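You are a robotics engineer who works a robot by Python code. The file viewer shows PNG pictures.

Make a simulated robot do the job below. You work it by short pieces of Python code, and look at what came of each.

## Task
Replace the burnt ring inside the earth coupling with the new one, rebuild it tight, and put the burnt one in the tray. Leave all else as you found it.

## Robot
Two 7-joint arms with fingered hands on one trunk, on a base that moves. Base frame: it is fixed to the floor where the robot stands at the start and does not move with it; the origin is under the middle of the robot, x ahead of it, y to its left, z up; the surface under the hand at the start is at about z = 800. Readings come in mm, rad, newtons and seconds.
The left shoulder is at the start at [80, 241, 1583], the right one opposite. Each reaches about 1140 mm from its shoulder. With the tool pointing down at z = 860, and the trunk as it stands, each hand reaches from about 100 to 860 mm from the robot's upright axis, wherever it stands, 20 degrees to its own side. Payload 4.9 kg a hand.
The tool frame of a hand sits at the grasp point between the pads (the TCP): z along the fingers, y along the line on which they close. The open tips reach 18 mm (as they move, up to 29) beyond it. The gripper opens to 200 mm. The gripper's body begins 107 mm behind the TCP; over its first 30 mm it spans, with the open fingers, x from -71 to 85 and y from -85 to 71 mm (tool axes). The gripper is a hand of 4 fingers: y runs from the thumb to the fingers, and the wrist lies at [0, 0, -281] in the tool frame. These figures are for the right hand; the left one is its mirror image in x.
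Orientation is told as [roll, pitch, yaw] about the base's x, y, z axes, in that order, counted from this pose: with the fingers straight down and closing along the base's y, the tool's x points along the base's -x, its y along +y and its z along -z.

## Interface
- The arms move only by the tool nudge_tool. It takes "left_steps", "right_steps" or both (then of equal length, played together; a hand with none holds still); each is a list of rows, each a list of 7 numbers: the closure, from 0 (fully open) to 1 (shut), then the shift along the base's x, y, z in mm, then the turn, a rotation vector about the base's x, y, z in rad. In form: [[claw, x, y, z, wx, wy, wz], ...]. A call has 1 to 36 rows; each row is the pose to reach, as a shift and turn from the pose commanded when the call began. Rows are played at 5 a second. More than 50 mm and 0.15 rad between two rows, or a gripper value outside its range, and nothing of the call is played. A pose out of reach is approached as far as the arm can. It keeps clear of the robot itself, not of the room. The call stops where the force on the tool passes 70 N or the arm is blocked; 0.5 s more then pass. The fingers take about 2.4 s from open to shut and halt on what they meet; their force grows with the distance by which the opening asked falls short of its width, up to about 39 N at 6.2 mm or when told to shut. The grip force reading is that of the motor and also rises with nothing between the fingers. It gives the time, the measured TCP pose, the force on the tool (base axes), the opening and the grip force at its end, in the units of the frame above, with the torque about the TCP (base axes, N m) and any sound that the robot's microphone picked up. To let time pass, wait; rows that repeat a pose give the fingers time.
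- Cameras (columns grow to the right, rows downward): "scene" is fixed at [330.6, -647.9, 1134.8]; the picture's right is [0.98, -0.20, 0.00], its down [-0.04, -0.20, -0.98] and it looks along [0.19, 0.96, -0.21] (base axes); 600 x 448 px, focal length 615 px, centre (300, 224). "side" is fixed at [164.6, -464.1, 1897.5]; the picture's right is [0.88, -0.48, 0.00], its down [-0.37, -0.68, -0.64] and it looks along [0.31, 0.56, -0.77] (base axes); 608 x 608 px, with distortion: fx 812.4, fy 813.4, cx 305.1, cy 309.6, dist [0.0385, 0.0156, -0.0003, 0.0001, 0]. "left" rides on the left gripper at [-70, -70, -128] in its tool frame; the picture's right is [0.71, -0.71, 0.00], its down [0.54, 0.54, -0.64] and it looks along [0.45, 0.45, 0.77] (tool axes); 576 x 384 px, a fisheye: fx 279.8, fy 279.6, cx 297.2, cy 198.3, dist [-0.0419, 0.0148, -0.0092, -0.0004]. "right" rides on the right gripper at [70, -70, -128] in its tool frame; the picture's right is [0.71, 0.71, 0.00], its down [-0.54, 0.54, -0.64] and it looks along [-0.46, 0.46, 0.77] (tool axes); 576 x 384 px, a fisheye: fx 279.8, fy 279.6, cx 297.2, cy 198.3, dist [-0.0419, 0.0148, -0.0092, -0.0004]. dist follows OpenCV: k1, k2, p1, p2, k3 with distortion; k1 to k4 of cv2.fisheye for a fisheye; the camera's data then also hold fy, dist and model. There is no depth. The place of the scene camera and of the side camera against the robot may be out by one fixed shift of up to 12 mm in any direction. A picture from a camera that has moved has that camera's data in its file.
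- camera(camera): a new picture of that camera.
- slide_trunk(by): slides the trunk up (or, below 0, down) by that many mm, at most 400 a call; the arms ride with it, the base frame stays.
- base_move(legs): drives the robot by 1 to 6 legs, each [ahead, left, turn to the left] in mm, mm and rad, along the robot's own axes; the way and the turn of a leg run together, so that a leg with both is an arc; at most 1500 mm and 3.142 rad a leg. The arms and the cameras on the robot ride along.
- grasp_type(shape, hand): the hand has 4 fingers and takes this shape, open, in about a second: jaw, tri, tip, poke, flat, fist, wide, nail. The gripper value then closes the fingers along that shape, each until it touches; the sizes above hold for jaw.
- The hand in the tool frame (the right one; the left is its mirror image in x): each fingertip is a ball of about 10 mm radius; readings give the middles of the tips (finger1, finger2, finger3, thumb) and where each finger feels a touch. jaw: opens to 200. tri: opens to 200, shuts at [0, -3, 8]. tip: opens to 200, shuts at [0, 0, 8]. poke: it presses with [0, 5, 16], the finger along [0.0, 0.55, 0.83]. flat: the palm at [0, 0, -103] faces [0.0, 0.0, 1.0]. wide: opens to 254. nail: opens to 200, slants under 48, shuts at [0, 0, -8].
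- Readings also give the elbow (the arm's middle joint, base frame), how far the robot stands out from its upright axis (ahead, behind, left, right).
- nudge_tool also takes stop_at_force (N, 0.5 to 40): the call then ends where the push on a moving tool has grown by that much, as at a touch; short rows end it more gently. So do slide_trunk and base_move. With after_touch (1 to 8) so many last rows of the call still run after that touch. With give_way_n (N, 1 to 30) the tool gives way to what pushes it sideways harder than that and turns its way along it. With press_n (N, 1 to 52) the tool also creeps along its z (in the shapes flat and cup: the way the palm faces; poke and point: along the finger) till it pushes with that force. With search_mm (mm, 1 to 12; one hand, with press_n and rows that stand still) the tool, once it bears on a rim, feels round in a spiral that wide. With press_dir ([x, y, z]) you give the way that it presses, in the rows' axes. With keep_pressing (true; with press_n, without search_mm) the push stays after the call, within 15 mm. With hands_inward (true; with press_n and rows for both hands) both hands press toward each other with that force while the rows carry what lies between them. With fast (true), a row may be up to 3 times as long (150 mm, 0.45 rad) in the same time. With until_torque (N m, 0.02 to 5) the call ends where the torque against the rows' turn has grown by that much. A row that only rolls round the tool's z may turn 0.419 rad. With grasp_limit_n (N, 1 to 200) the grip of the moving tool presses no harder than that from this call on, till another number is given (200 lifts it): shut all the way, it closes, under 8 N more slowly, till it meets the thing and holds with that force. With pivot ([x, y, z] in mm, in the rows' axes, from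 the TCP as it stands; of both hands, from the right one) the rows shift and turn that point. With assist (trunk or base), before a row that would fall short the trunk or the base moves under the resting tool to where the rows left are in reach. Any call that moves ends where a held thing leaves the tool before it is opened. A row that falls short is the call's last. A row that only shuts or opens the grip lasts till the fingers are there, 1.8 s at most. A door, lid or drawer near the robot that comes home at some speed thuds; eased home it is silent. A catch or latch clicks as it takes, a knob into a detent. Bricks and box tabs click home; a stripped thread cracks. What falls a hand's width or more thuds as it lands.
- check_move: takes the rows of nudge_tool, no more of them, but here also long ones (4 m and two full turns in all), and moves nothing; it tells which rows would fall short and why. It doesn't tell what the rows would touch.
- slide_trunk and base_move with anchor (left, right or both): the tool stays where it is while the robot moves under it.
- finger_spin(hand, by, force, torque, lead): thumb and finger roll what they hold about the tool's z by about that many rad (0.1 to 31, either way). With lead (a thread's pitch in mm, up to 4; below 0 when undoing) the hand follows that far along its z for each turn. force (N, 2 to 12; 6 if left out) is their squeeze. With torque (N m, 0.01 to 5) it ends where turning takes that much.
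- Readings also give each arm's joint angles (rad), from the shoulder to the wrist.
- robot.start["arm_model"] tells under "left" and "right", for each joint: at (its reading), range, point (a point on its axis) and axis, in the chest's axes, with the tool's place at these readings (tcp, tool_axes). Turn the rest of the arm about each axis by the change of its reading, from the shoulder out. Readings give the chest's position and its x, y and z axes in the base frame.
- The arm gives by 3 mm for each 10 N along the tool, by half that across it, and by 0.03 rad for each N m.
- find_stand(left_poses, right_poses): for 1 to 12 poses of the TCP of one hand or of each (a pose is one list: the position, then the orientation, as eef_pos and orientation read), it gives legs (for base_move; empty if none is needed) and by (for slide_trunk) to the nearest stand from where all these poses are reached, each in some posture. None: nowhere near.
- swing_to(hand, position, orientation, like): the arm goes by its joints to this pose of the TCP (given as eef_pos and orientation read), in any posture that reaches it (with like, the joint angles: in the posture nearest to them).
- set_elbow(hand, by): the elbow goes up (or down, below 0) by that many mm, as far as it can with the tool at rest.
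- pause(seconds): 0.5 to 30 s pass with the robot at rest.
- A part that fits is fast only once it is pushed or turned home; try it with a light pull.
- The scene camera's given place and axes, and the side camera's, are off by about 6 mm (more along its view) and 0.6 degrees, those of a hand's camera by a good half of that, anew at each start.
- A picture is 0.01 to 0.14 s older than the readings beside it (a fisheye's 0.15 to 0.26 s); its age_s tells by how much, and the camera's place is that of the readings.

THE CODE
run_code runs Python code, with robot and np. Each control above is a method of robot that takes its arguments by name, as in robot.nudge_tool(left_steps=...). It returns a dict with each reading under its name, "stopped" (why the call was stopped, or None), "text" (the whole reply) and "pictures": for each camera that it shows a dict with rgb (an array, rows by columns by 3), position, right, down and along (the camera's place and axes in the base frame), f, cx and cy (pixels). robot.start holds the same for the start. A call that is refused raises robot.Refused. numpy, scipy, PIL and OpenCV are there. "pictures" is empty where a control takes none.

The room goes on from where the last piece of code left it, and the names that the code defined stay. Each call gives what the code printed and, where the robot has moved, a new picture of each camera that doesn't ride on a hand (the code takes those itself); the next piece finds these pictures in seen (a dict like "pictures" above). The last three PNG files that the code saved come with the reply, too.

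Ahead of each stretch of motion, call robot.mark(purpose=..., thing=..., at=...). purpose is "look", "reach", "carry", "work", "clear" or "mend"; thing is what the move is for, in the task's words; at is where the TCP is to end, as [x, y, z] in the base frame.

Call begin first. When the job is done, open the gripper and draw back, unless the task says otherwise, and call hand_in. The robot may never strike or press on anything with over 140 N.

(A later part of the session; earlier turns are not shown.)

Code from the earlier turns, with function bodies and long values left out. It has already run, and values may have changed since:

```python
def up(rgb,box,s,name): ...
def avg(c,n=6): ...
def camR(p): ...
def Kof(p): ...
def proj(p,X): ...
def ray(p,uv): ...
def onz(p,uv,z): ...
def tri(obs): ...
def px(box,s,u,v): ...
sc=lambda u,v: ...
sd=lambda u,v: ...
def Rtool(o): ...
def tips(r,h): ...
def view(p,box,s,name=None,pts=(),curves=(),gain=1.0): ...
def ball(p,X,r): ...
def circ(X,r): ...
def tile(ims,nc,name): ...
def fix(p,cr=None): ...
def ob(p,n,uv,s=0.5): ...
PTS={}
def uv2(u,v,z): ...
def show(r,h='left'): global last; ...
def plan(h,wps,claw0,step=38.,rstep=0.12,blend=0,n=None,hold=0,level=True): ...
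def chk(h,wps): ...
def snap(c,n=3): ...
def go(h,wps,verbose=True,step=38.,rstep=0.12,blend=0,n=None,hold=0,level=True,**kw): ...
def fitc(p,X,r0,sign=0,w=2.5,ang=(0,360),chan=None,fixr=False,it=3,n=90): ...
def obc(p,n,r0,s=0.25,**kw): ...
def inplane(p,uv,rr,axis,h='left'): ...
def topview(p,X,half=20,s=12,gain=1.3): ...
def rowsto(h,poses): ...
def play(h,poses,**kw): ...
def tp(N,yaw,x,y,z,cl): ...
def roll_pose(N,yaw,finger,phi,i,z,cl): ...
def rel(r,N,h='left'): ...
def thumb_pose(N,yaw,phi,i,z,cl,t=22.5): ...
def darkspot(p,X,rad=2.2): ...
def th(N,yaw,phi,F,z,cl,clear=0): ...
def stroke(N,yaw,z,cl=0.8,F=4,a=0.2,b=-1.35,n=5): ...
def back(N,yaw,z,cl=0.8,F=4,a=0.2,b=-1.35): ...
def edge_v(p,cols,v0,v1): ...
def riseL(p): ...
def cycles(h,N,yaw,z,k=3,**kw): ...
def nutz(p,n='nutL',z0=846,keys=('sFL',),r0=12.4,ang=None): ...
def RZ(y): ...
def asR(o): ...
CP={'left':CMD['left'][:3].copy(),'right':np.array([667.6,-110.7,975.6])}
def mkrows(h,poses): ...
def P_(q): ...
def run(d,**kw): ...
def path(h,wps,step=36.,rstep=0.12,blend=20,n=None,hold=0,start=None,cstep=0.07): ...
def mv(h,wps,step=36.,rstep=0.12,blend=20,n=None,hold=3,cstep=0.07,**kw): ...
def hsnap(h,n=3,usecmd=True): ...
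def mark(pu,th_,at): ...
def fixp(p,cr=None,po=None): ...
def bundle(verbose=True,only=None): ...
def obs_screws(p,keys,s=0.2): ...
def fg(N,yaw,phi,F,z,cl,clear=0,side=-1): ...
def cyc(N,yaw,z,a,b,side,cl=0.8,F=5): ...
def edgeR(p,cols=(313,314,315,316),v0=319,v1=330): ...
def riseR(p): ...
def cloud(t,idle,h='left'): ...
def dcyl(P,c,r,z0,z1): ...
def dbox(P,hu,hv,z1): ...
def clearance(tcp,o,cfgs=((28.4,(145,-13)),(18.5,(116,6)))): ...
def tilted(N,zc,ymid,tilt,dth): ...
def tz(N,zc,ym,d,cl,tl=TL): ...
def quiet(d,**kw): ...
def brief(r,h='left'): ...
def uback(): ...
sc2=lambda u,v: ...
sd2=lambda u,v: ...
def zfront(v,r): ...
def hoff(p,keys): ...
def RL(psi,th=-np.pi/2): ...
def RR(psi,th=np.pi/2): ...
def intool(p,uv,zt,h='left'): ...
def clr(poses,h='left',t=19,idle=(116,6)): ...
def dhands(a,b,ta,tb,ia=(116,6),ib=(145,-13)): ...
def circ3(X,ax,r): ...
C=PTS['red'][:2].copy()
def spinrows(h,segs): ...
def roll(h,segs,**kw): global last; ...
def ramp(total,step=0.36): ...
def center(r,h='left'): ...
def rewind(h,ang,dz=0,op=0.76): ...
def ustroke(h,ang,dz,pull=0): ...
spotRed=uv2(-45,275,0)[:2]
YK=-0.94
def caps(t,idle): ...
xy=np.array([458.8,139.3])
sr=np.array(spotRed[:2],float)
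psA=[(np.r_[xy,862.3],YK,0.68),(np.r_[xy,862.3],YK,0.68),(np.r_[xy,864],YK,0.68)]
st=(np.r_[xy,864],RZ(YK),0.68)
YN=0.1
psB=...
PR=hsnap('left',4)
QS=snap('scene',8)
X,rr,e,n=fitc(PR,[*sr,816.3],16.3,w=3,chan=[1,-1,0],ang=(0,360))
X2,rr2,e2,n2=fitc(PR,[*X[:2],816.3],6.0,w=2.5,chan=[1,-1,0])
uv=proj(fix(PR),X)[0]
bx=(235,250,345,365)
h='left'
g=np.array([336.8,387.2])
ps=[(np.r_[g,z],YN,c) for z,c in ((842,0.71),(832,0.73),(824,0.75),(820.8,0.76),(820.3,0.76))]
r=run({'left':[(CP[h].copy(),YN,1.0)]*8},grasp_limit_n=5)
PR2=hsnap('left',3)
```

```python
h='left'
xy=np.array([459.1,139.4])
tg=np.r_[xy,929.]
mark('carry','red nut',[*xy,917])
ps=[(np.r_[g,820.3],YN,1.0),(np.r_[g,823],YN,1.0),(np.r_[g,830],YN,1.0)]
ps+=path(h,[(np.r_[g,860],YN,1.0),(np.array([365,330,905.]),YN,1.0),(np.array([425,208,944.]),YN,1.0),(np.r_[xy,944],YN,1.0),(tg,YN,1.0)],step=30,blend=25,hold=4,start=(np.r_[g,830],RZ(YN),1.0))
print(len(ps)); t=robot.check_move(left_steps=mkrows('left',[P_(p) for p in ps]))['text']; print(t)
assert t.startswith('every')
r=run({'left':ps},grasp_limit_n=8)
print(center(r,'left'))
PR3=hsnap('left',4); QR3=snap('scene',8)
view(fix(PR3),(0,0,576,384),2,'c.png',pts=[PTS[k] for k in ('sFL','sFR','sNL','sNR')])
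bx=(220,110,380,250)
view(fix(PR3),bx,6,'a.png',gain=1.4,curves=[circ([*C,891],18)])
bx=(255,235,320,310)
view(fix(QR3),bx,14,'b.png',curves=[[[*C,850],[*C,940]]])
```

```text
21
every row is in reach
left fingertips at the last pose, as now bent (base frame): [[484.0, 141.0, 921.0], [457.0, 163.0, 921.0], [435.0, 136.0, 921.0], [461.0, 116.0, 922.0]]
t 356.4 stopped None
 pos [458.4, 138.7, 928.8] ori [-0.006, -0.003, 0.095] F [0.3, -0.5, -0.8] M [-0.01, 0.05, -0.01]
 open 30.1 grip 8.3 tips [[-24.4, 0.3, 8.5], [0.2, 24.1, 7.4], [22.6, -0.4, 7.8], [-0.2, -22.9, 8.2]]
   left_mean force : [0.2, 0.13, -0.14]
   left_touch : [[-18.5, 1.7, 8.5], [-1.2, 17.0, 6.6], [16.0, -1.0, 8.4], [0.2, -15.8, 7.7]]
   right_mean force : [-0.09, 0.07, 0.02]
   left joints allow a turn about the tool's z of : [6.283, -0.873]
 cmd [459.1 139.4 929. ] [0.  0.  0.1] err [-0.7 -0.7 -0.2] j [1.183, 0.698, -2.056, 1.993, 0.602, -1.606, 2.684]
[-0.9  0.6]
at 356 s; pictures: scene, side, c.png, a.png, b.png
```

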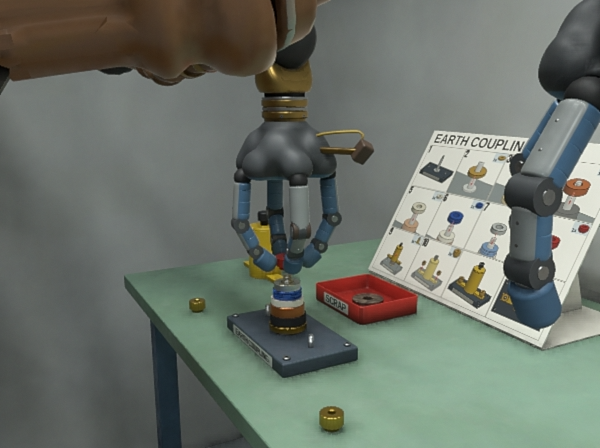

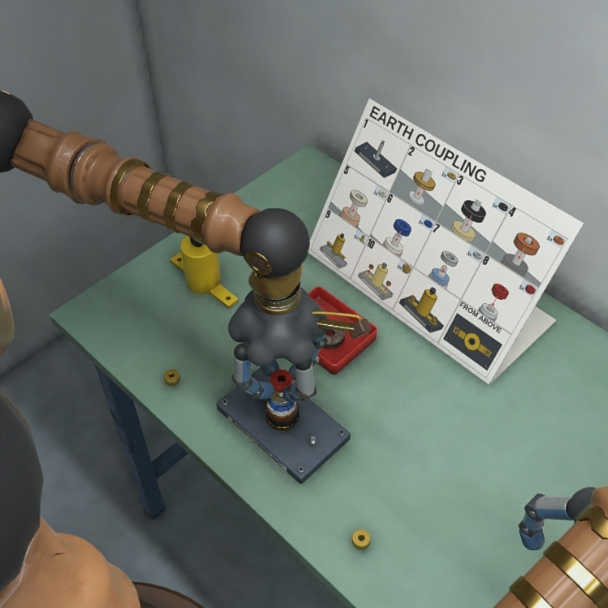

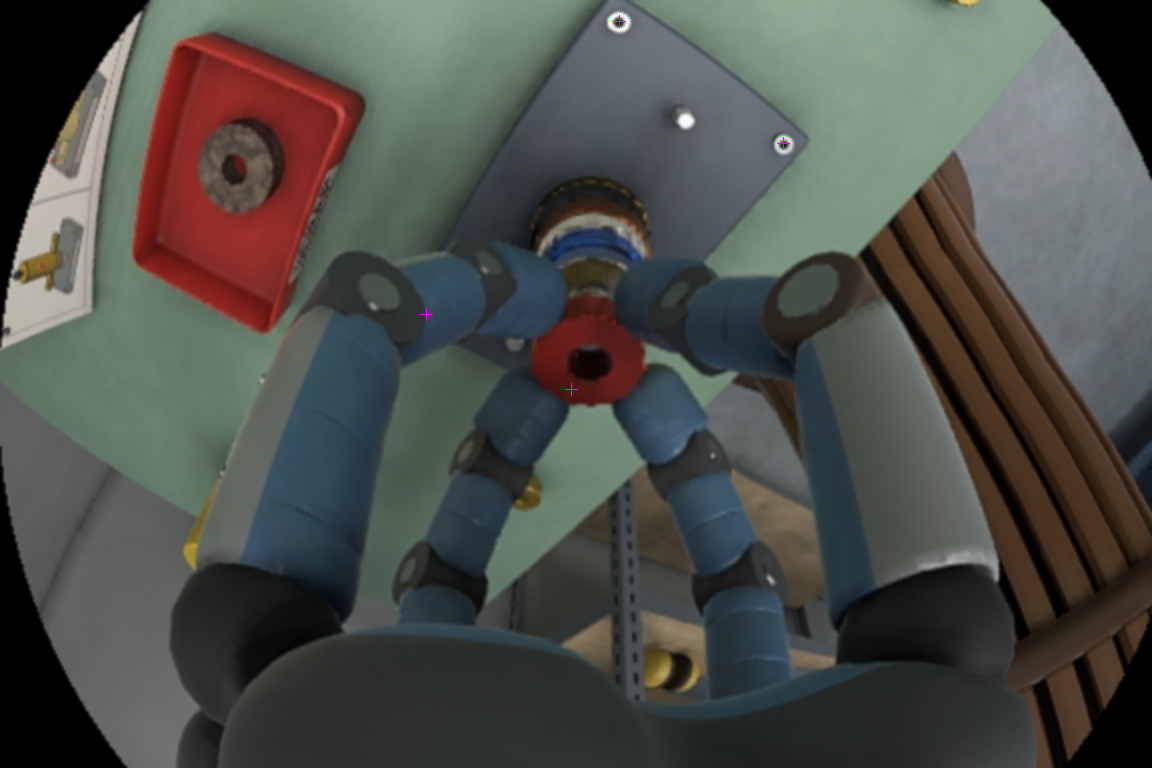

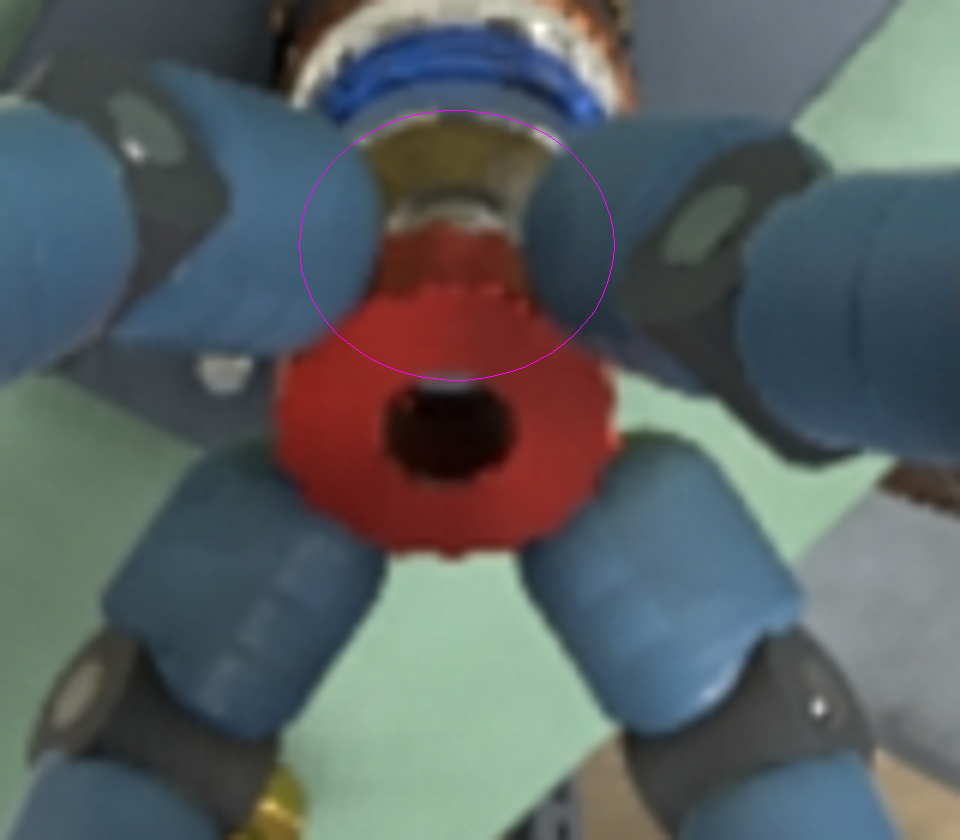

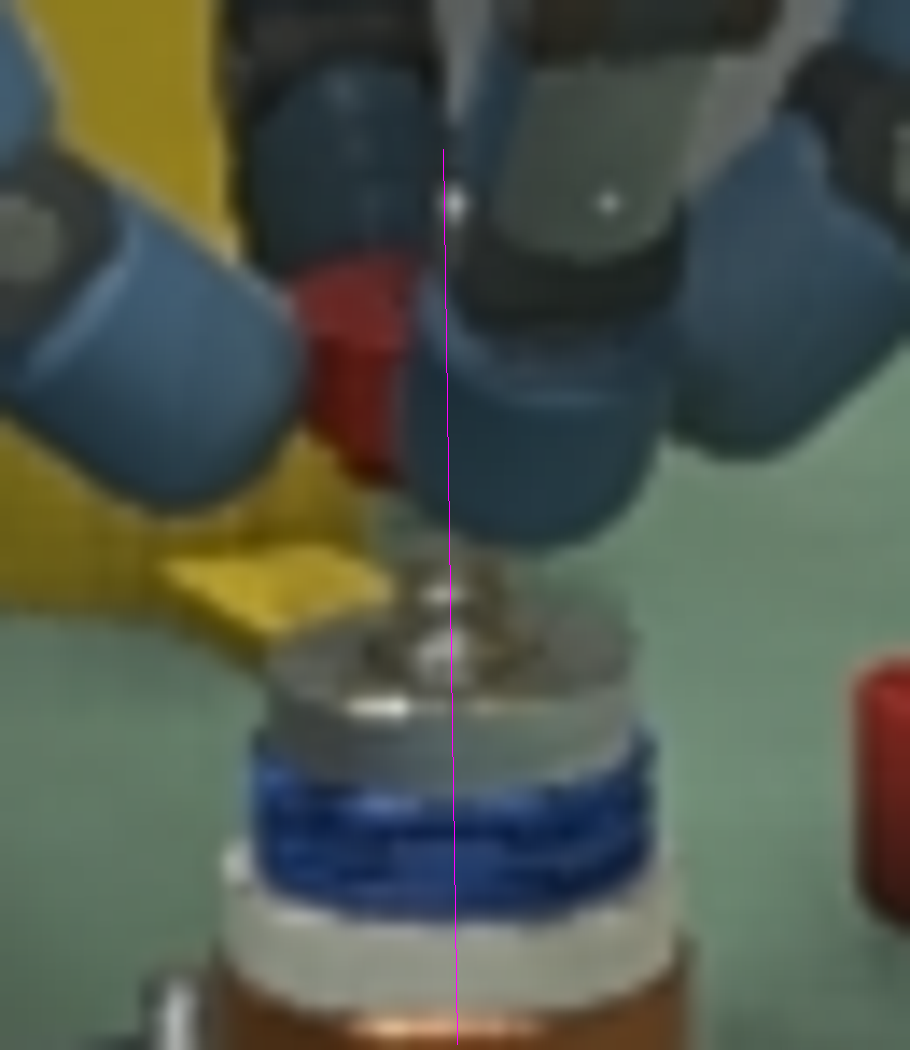

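```python
o=hoff(PR3,['sFR','sNR']); print(o)
for zt in (924,925,926):
    X,rr,e,n=fitc(PR3,[*xy,zt],6.4,w=2.5,chan=[1,-1,0]); print(zt,X[:2]+o-C,rr,e,n)
X,rr,e,n=fitc(PR3,[*xy,925],16.4,w=2.,chan=[1,-1,0],ang=(0,360)); print(X[:2]+o-C,rr,e,n)
S3=snap('side',8)
uv=proj(fix(S3),[*C,915])[0]
view(fix(S3),(uv[0]-35,uv[1]-35,uv[0]+35,uv[1]+50),12,'a.png',curves=[circ([*C,925],16.5),circ([*C,925],6.4),circ([*C,891],18)])
```

```text
[('sFR', [0.02, 0.48], -210), ('sNR', [-0.23, 0.3], -179)]
[ 0.1  -0.39]
924 [-0.03  1.05] 6.649102478927089 0.14282205972286288 90
925 [0.54 0.58] 6.599269022670234 0.1417152100796195 90
926 [1.11 0.1 ] 6.549687466689995 0.1408123688450056 90
[0.65 0.52] 16.600398198623118 0.23382814769585458 90
at 356 s; pictures: a.png
```

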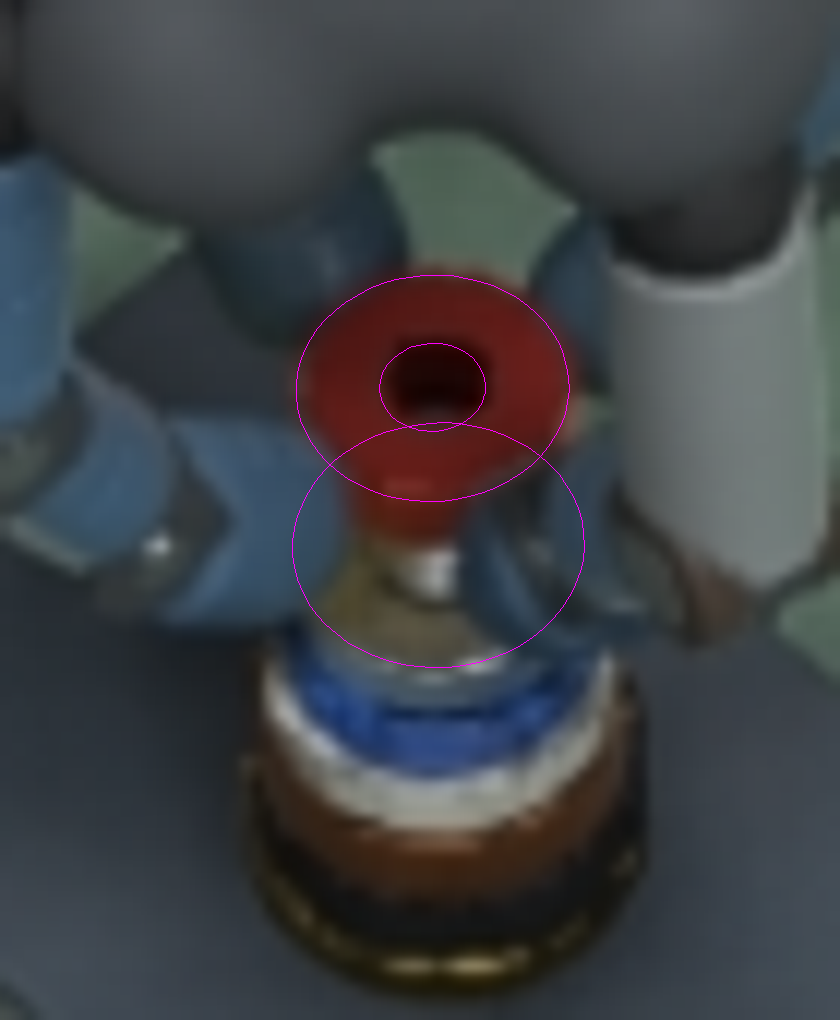

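```python
h='left'
xy=np.array([458.7,139.0])
ps=[(np.r_[xy,z],YN,1.0) for z in (927,925,923,921,919.5,918,917,916,915,914,914,914)]
r=run({'left':ps},stop_at_force=3)
print(center(r,'left'))
PR4=hsnap('left',3); QR4=snap('scene',8)
bx=(220,110,380,250)
view(fix(PR4),bx,6,'a.png',gain=1.4,curves=[circ([*C,891],18)])
bx=(255,235,320,310)
view(fix(QR4),bx,14,'b.png',curves=[[[*C,850],[*C,940]],circ([*C,907.3],16.5),circ([*C,913.3],16.5)])
```

```text
t 358.7 stopped stopped in row 9 (left hand): the force on the tool changed by as much as was asked; the commanded pose now lies on the row's line, as far along as the tool got
 pos [459.6, 138.2, 916.5] ori [-0.006, -0.003, 0.095] F [-1.0, -0.8, -1.7] M [-0.04, 0.01, 0.02]
 open 29.9 grip 7.5 tips [[-24.6, 0.0, 7.9], [0.2, 24.1, 7.4], [23.6, 0.7, 8.2], [-0.2, -22.9, 8.2]]
   left_touch : [[-16.7, 0.9, 8.0], [-0.3, 17.3, 6.4], [16.2, -0.7, 8.1], [1.0, -15.7, 7.8]]
   left joints allow a turn about the tool's z of : [6.283, -0.873]
   stopped in row 9 (left hand) : the force on the tool changed by as much as was asked; the commanded pose now lies on the row's line, as far along as the tool got
 cmd [458.7 139.  916.5] [0.  0.  0.1] err [ 0.9 -0.8  0. ] j [1.187, 0.689, -2.07, 1.967, 0.592, -1.581, 2.677]
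[-0.5  0.6]
at 359 s; pictures: scene, side, a.png, b.png
```

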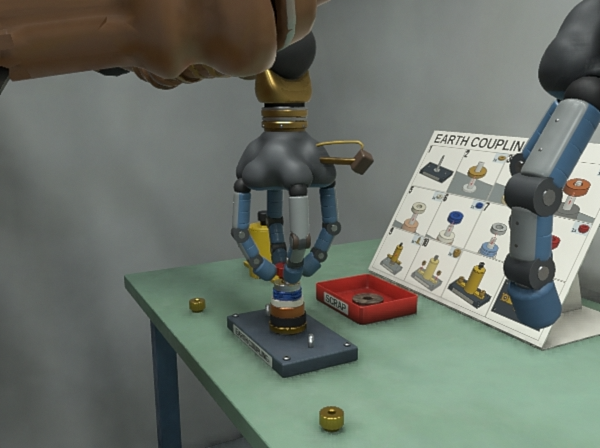

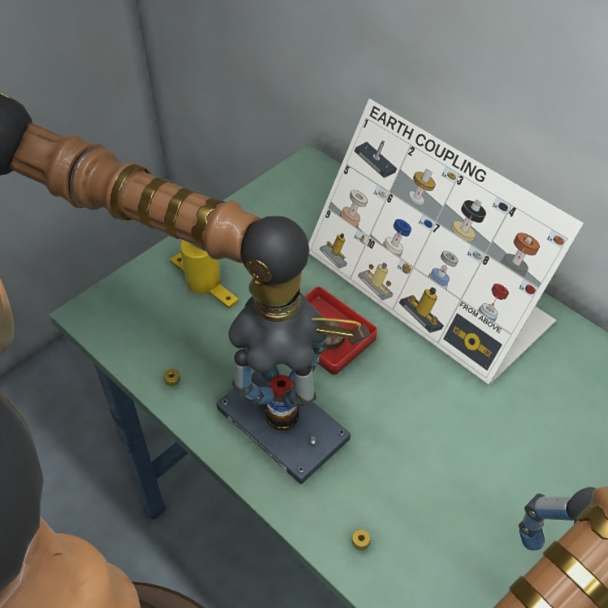

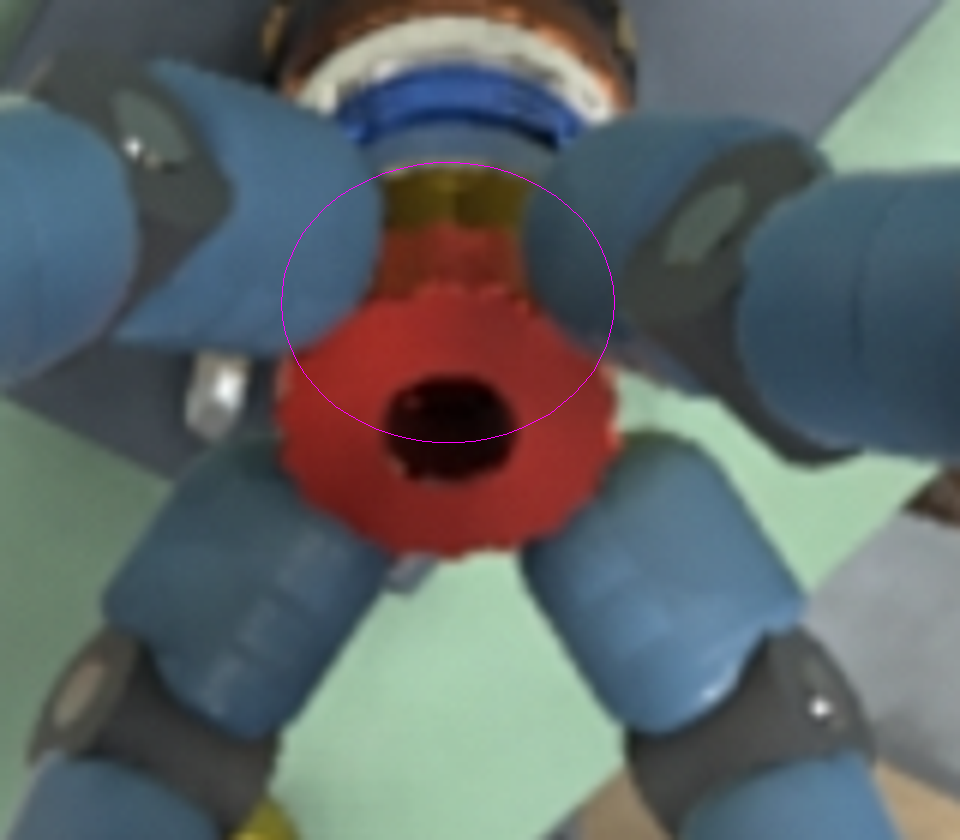

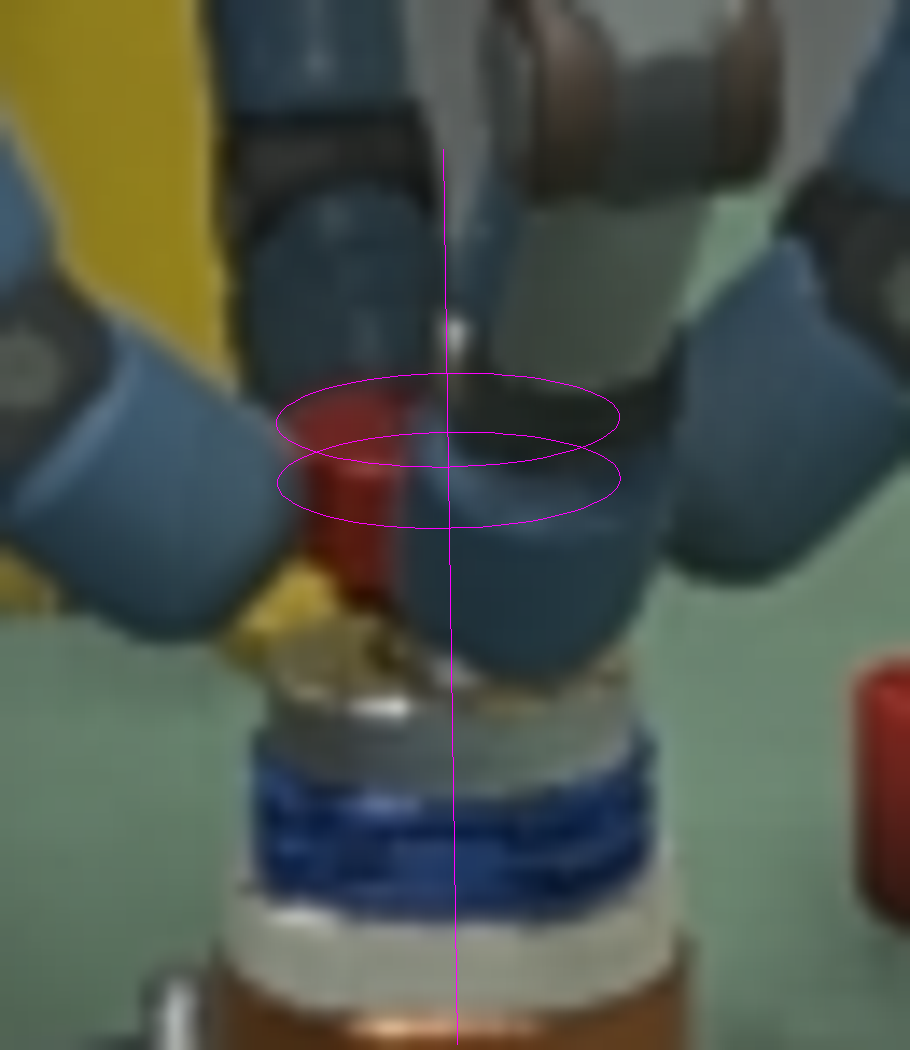

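```python
h='left'
mark('work','red nut',[*xy,911])
ang=-5.4
f=ramp(ang)
r=roll(h,[(1.0,0,ang*x) for x in f]+[(1.0,0,ang)]*2,press_n=3,until_torque=0.15)
print(r['text'])
PR5=hsnap('left',3); QR5=snap('scene',8)
bx=(220,110,380,250)
view(fix(PR5),bx,6,'a.png',gain=1.4,curves=[circ([*C,891],18)])
bx=(255,235,320,310)
view(fix(QR5),bx,14,'b.png',curves=[[[*C,850],[*C,940]],circ([*C,907.3],16.5),circ([*C,913.3],16.5)])
```

```text
t 363.9 None pos [458.7, 138.0, 913.8] Fm [-0.19, 0.1, 3.03] F [-0.4, -1.3, 2.3] M [-0.03, -0.02, 0.02] op 29.5 touch [[-16.8, 1.3, 7.9], [-0.4, 17.0, 6.6], [15.8, -1.1, 7.0], [1.4, -15.2, 8.0]] {}
   yaw 0.976 grip 7.4 tips [[-24.8, 0.3, 8.2], [0.2, 24.1, 7.4], [22.5, 0.6, 7.6], [-0.2, -22.9, 8.2]] room [1.047, -6.109] []
t: 363.9
left_eef_pos: [458.7, 138.0, 913.8]
left_orientation: [0.003, 0.0, 0.976]
left_contact_force: [-0.4, -1.3, 2.3]
left_mean force: [-0.19, 0.1, 3.03]
left_moment: [-0.03, -0.02, 0.02]
left_opening: 29.5
left_finger_force: 7.4
left_shape: jaw
left_fingertips: [[-24.8, 0.3, 8.2], [0.2, 24.1, 7.4], [22.5, 0.6, 7.6], [-0.2, -22.9, 8.2]]
left_touch: [[-16.8, 1.3, 7.9], [-0.4, 17.0, 6.6], [15.8, -1.1, 7.0], [1.4, -15.2, 8.0]]
left_joint angles: [0.379, 1.522, -2.578, 1.962, 0.965, -0.709, -1.84]
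left_elbow: [500.8, 386.5, 1524.8]
right_eef_pos: [599.3, -333.1, 1030.1]
right_orientation: [-0.002, -0.003, 0.248]
right_contact_force: [0.5, 0.2, 0.5]
right_mean force: [0.23, -0.02, -0.49]
right_moment: [0.0, 0.0, 0.0]
right_opening: 138.5
right_finger_force: 0.1
right_shape: jaw
right_fingertips: [[79.2, -0.2, 7.8], [1.2, 79.1, 8.1], [-79.1, 0.6, 8.0], [-0.3, -80.0, 8.5]]
right_joint angles: [1.045, 0.387, -1.087, 1.845, 0.372, -1.998, -1.648]
right_elbow: [205.0, -384.4, 1177.1]
left joints allow a turn about the tool's z of: [1.047, -6.109]
trunk travel left (down, up): [-601.0, 239.0]
robot x, y, heading: [0.8, -2.3, -0.005]
stands out: [707.0, 300.0, 469.0, 458.0]
chest position: [5.6, -0.7, 1582.6]
chest axes: [[1.0, 0.0, -0.004], [0.0, 1.0, 0.0004], [0.004, -0.0004, 1.0]]
at 364 s; pictures: scene, side, a.png, b.png
```

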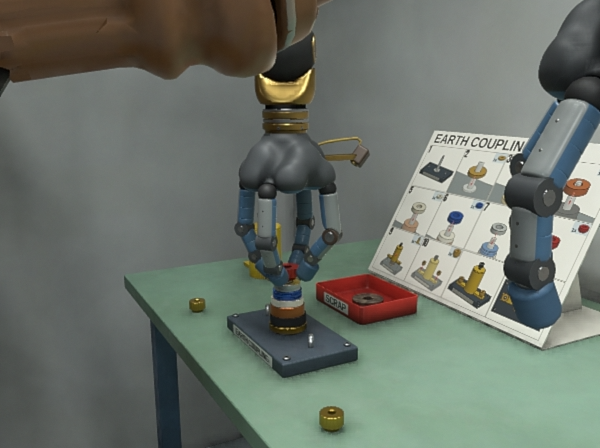

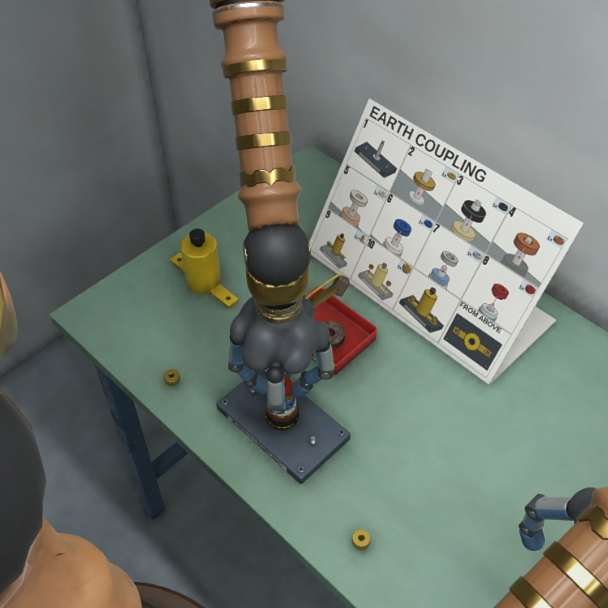

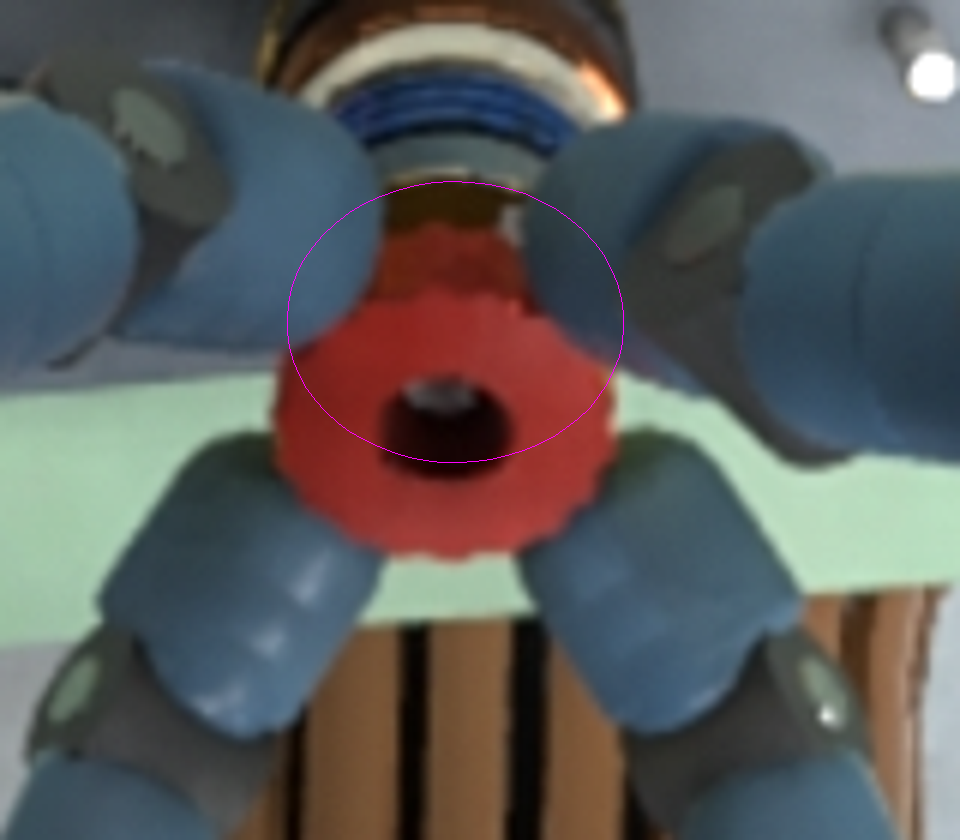

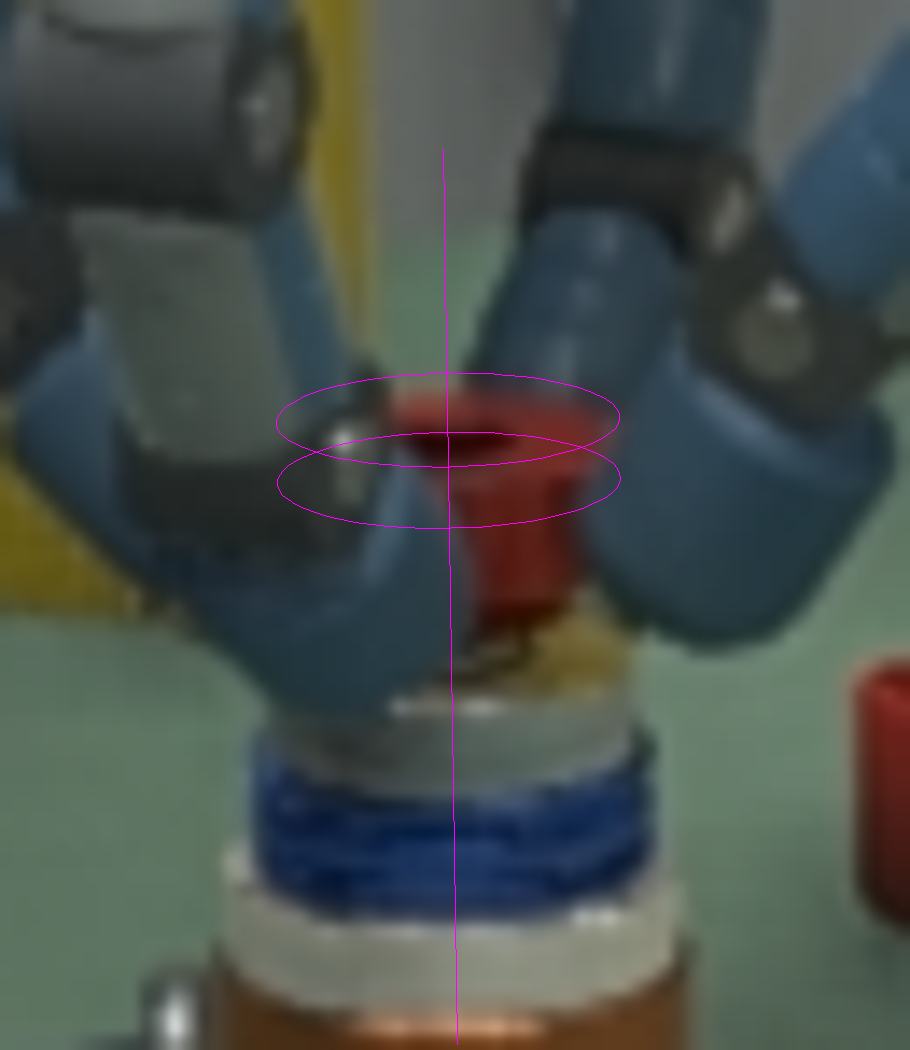

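```python
def tstroke(h,ang,tq,lim=8,pn=2):
    f=ramp(ang)
    r0=roll(h,[(1.0,0,0)]*3,grasp_limit_n=lim)
    return roll(h,[(1.0,0,ang*x) for x in f]+[(1.0,0,ang)]*2,press_n=pn,until_torque=tq)
h='left'
r=rewind(h,4.6,0.3)
r=tstroke(h,-4.6,0.15)
QR6=snap('scene',8)
bx=(255,235,320,310)
view(fix(QR6),bx,14,'b.png',curves=[[[*C,850],[*C,940]],circ([*C,907.3],16.5),circ([*C,913.3],16.5)])
print(r['left_joint angles'])
```

```text
t 368.2 None pos [460.2, 137.9, 912.7] Fm None F [0.1, -0.2, -0.2] M [0.01, 0.03, 0.0] op 47.9 touch None {}
   yaw -0.704 grip 0.1 tips [[-33.2, -0.2, 8.2], [0.8, 32.5, 7.8], [34.1, 0.1, 7.5], [0.4, -33.0, 7.9]] room [5.76, -1.571] []
t 369.6 None pos [459.0, 137.7, 913.5] Fm [0.2, -0.02, 0.17] F [-0.7, -0.8, 0.0] M [-0.02, -0.02, 0.01] op 28.7 touch [[-17.2, -0.7, 8.3], [1.0, 17.4, 7.1], [17.2, 2.2, 9.1], [-1.8, -14.8, 8.2]] {}
   yaw -0.708 grip 8.0 tips [[-23.6, 0.5, 8.1], [-0.2, 24.4, 7.0], [24.0, -0.2, 8.2], [0.2, -22.9, 7.8]] room [5.76, -1.571] []
t 374.1 None pos [459.3, 138.1, 911.5] Fm [0.78, 0.04, 1.63] F [1.6, -0.7, 1.1] M [0.03, -0.02, 0.05] op 28.5 touch [[-16.8, -0.6, 9.3], [1.4, 16.9, 6.9], [17.4, 0.7, 7.6], [-1.0, -16.2, 7.5]] {}
   yaw 0.975 grip 8.4 tips [[-24.4, -0.6, 9.0], [0.6, 24.2, 7.1], [24.0, -0.2, 8.2], [0.2, -22.9, 7.8]] room [1.047, -6.109] []
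[0.478, 1.449, -2.499, 1.958, 0.955, -0.815, -1.939]
at 374 s; pictures: scene, side, b.png
```

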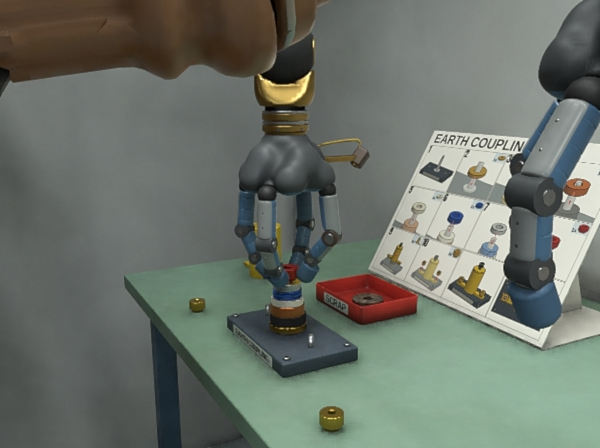

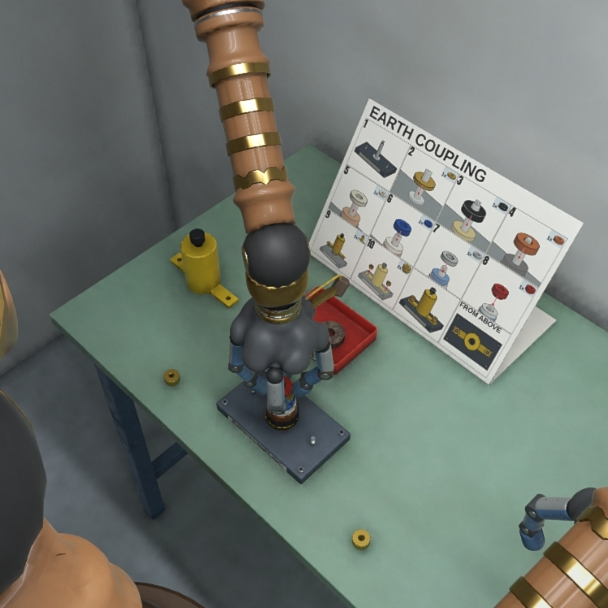

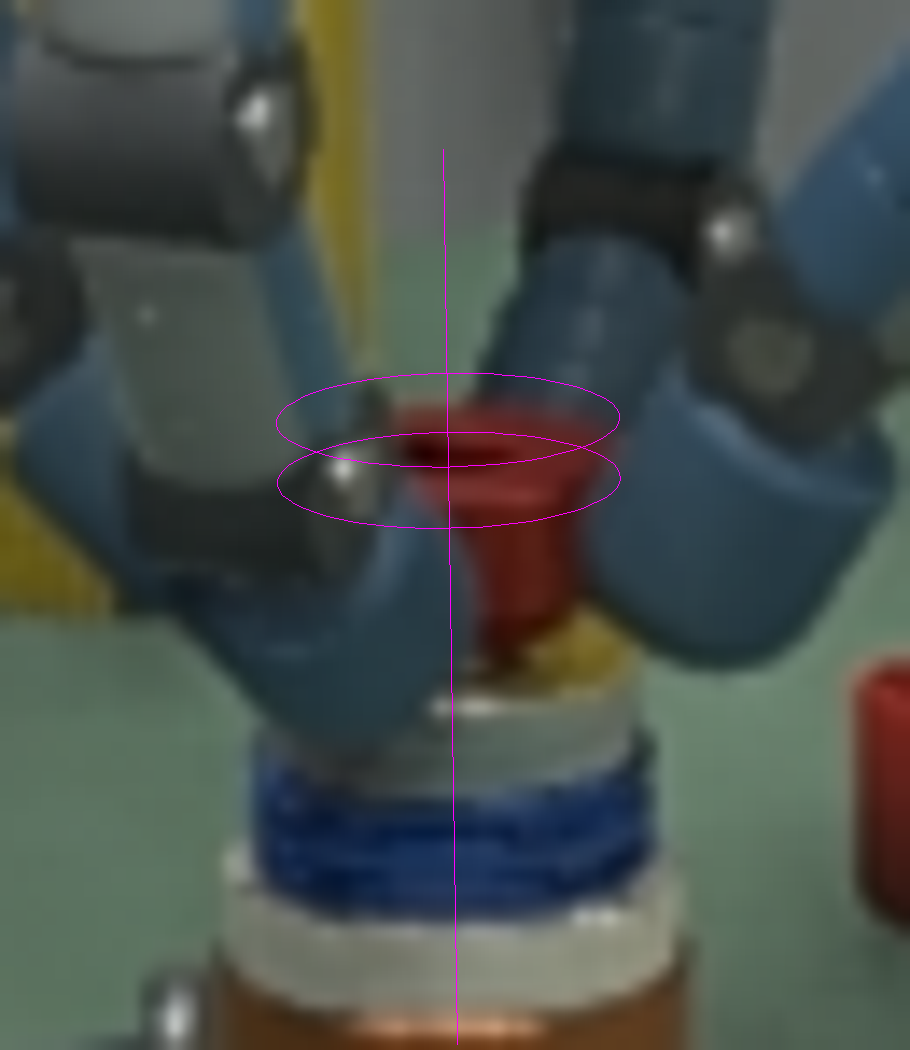

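```python
r=rewind(h,4.6,1.6)
r=tstroke(h,-4.6,0.15)
QR6=snap('scene',8)
bx=(255,235,320,310)
view(fix(QR6),bx,14,'b.png',curves=[[[*C,850],[*C,940]],circ([*C,907.3],16.5),circ([*C,913.3],16.5)])
print(r['left_joint angles'])
```

```text
t 378.4 None pos [459.9, 138.1, 912.9] Fm None F [0.5, -0.5, -0.2] M [-0.02, -0.03, 0.01] op 47.7 touch None {}
   yaw -0.701 grip 0.0 tips [[-33.7, -0.2, 8.0], [0.8, 34.4, 8.1], [33.6, -0.3, 7.8], [-0.4, -34.0, 8.7]] room [5.585, -1.571] []
t 380.1 None pos [459.5, 138.1, 912.9] Fm [0.06, -0.43, 0.15] F [-0.1, -2.0, 0.0] M [-0.01, 0.05, 0.02] op 28.0 touch [[-16.0, 0.3, 7.4], [0.9, 17.9, 8.4], [16.9, 0.4, 7.6], [0.0, -15.8, 8.5]] {}
   yaw -0.707 grip 5.8 tips [[-22.6, -0.3, 7.3], [-0.9, 24.7, 8.1], [24.5, 0.2, 8.3], [0.1, -23.4, 7.8]] room [5.585, -1.571] []
t 384.6 None pos [457.7, 139.2, 910.3] Fm [2.48, 1.2, 0.92] F [2.6, 1.5, 1.0] M [-0.01, -0.05, 0.02] op 27.8 touch [[-15.7, -1.4, 8.2], [0.4, 18.2, 8.0], [16.2, 0.0, 8.5], [-0.9, -16.1, 7.8]] {}
   yaw 0.974 grip 7.5 tips [[-22.6, -0.3, 7.3], [-0.9, 24.7, 8.1], [24.5, 0.2, 8.3], [0.1, -23.4, 7.8]] room [1.047, -6.109] []
[0.503, 1.429, -2.48, 1.96, 0.949, -0.841, -1.963]
at 385 s; pictures: scene, side, b.png
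```

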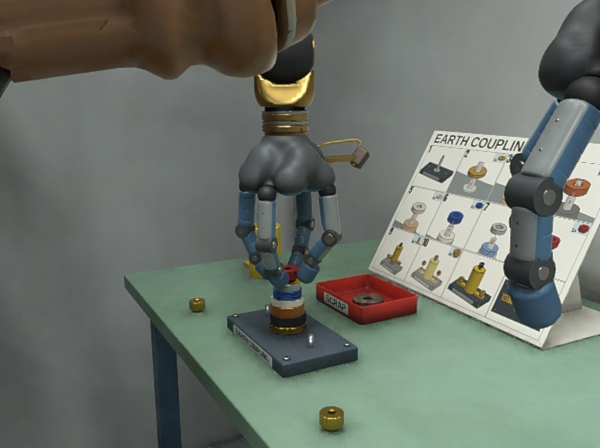

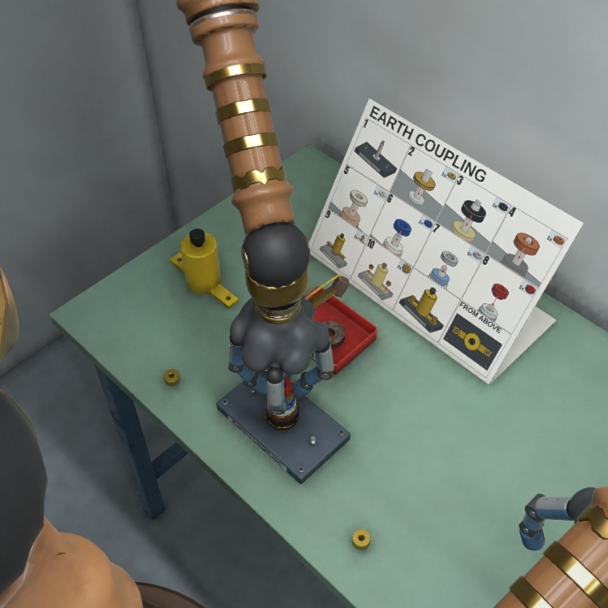

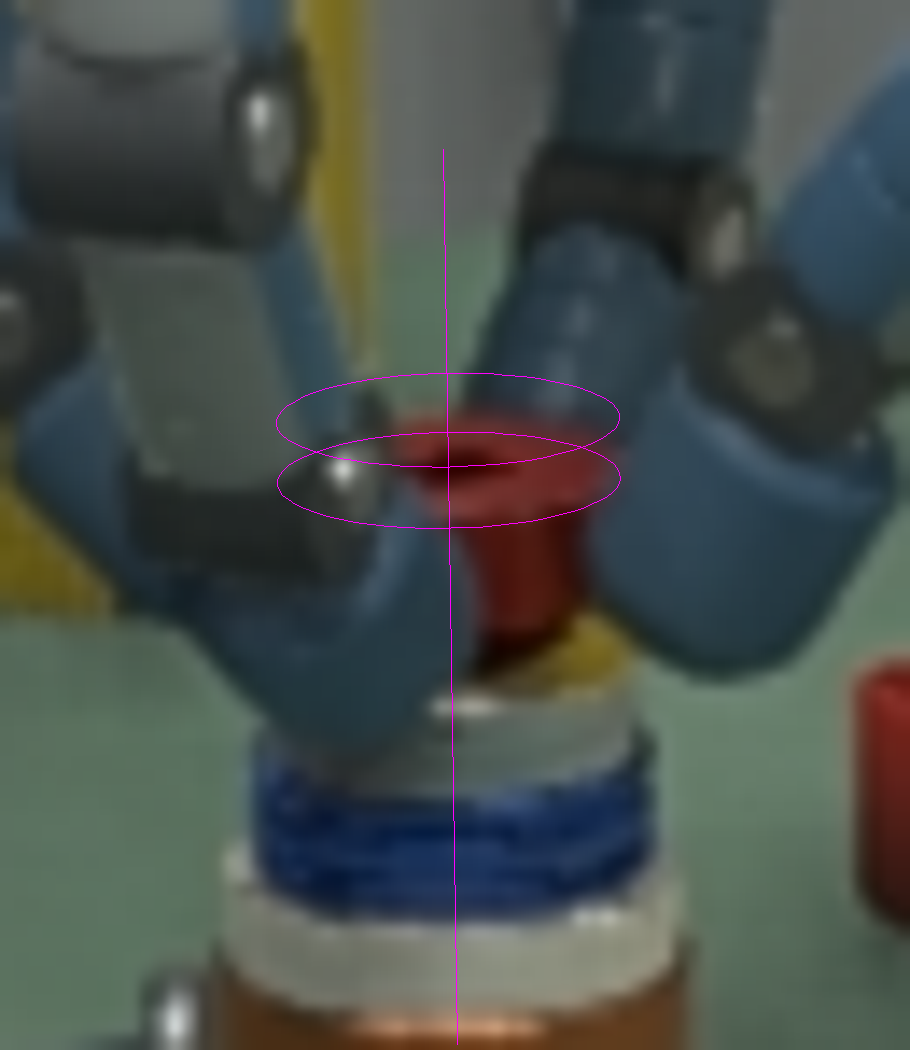

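```python
r=rewind(h,5.0,1.8)
r0=roll(h,[(1.0,0,0)]*4,grasp_limit_n=8)
ang=-5.0; f=ramp(ang,0.25)
r=roll(h,[(1.0,-1.2*x,ang*x) for x in f]+[(1.0,-1.2,ang)]*2,until_torque=0.15)
print(r['text'][:900])
QR6=snap('scene',8)
bx=(255,235,320,310)
view(fix(QR6),bx,14,'b.png',curves=[[[*C,850],[*C,940]],circ([*C,907.3],16.5),circ([*C,913.3],16.5)])
print(r['left_joint angles'])
```

```text
t 389.4 None pos [458.9, 138.8, 912.9] Fm None F [0.0, 0.9, 0.4] M [0.0, 0.01, 0.0] op 45.7 touch None {}
   yaw -0.305 grip 0.0 tips [[-33.1, -0.5, 10.0], [-0.1, 33.3, 8.3], [33.7, 0.1, 7.8], [-0.5, -34.3, 8.5]] room [6.109, -1.222] []
t 391.1 None pos [457.7, 138.0, 910.8] Fm [-0.05, -0.36, 0.15] F [0.1, -0.4, 0.4] M [-0.01, 0.02, -0.01] op 28.9 touch [[-15.9, 0.1, 7.4], [1.7, 18.8, 8.2], [16.3, 0.0, 7.9], [-1.9, -15.2, 7.9]] {}
   yaw -0.312 grip 8.0 tips [[-23.2, 0.4, 7.7], [0.0, 24.8, 8.0], [23.3, 0.2, 8.1], [-0.8, -23.4, 8.6]] room [6.109, -1.222] []
t 395.9 stopped in row 21 (left hand): the torque grew by the amount asked; the commanded pose is now the measured one pos [457.8, 137.3, 910.2] Fm None F [-1.0, -2.2, 0.5] M [0.07, -0.03, 0.16] op 28.9 touch [[-17.8, -1.5, 9.7], [0.9, 16.5, 7.4], [14.0, 1.1, 6.9], [-1.5, -16.0, 8.5]] {}
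   yaw 1.252 grip 8.2 tips [[-24.8, -1.0, 9.3], [1.9, 23.4, 7.9], [22.3, 2.2, 7.1], [-0.8, -23.4, 8.6]] room [1.396, -5.934] []
t: 395.9
left_eef_pos: [457.8, 137.3, 910.2]
left_orientation: [0.002, -0.003, 1.252]
left_contact_force: [-1.0, -2.2, 0.5]
left_moment: [0.07, -0.03, 0.16]
left_opening: 28.9
left_finger_force: 8.2
left_shape: jaw
left_fingertips: [[-24.8, -1.0, 9.3], [1.9, 23.4, 7.9], [22.3, 2.2, 7.1], [-0.8, -23.4, 8.6]]
left_touch: [[-17.8, -1.5, 9.7], [0.9, 16.5, 7.4], [14.0, 1.1, 6.9], [-1.5, -16.0, 8.5]]
left_joint angles: [0.623, 1.321, -2.381, 1.953, 0.934, -0.983, -1.822]
left_elbow: [443.0, 464.2, 1444.2]
right_eef_pos: [599.2, -333.1, 1030.2]
right_orientation: [-0.002, -0.003, 0.248]
right_contact_force: [0.4, 0.4, 0.3]
right_moment: [0.02, 0.01, -0.02]
right_opening: 138.5
right_finger_force: 0.1
right_shape: jaw
right_fingertips: [[79.2, -0.2, 7.8], [1.2, 79.1, 8.1], [-79.1, 0.6, 8.0], [-0.3, -80.0, 8.5]]
right_joint angles: [1.045, 0.386, -1.089, 1.843, 0.37, -1.995, -1.649]
right_elbow: 
[0.623, 1.321, -2.381, 1.953, 0.934, -0.983, -1.822]
at 396 s; pictures: scene, side, b.png
```

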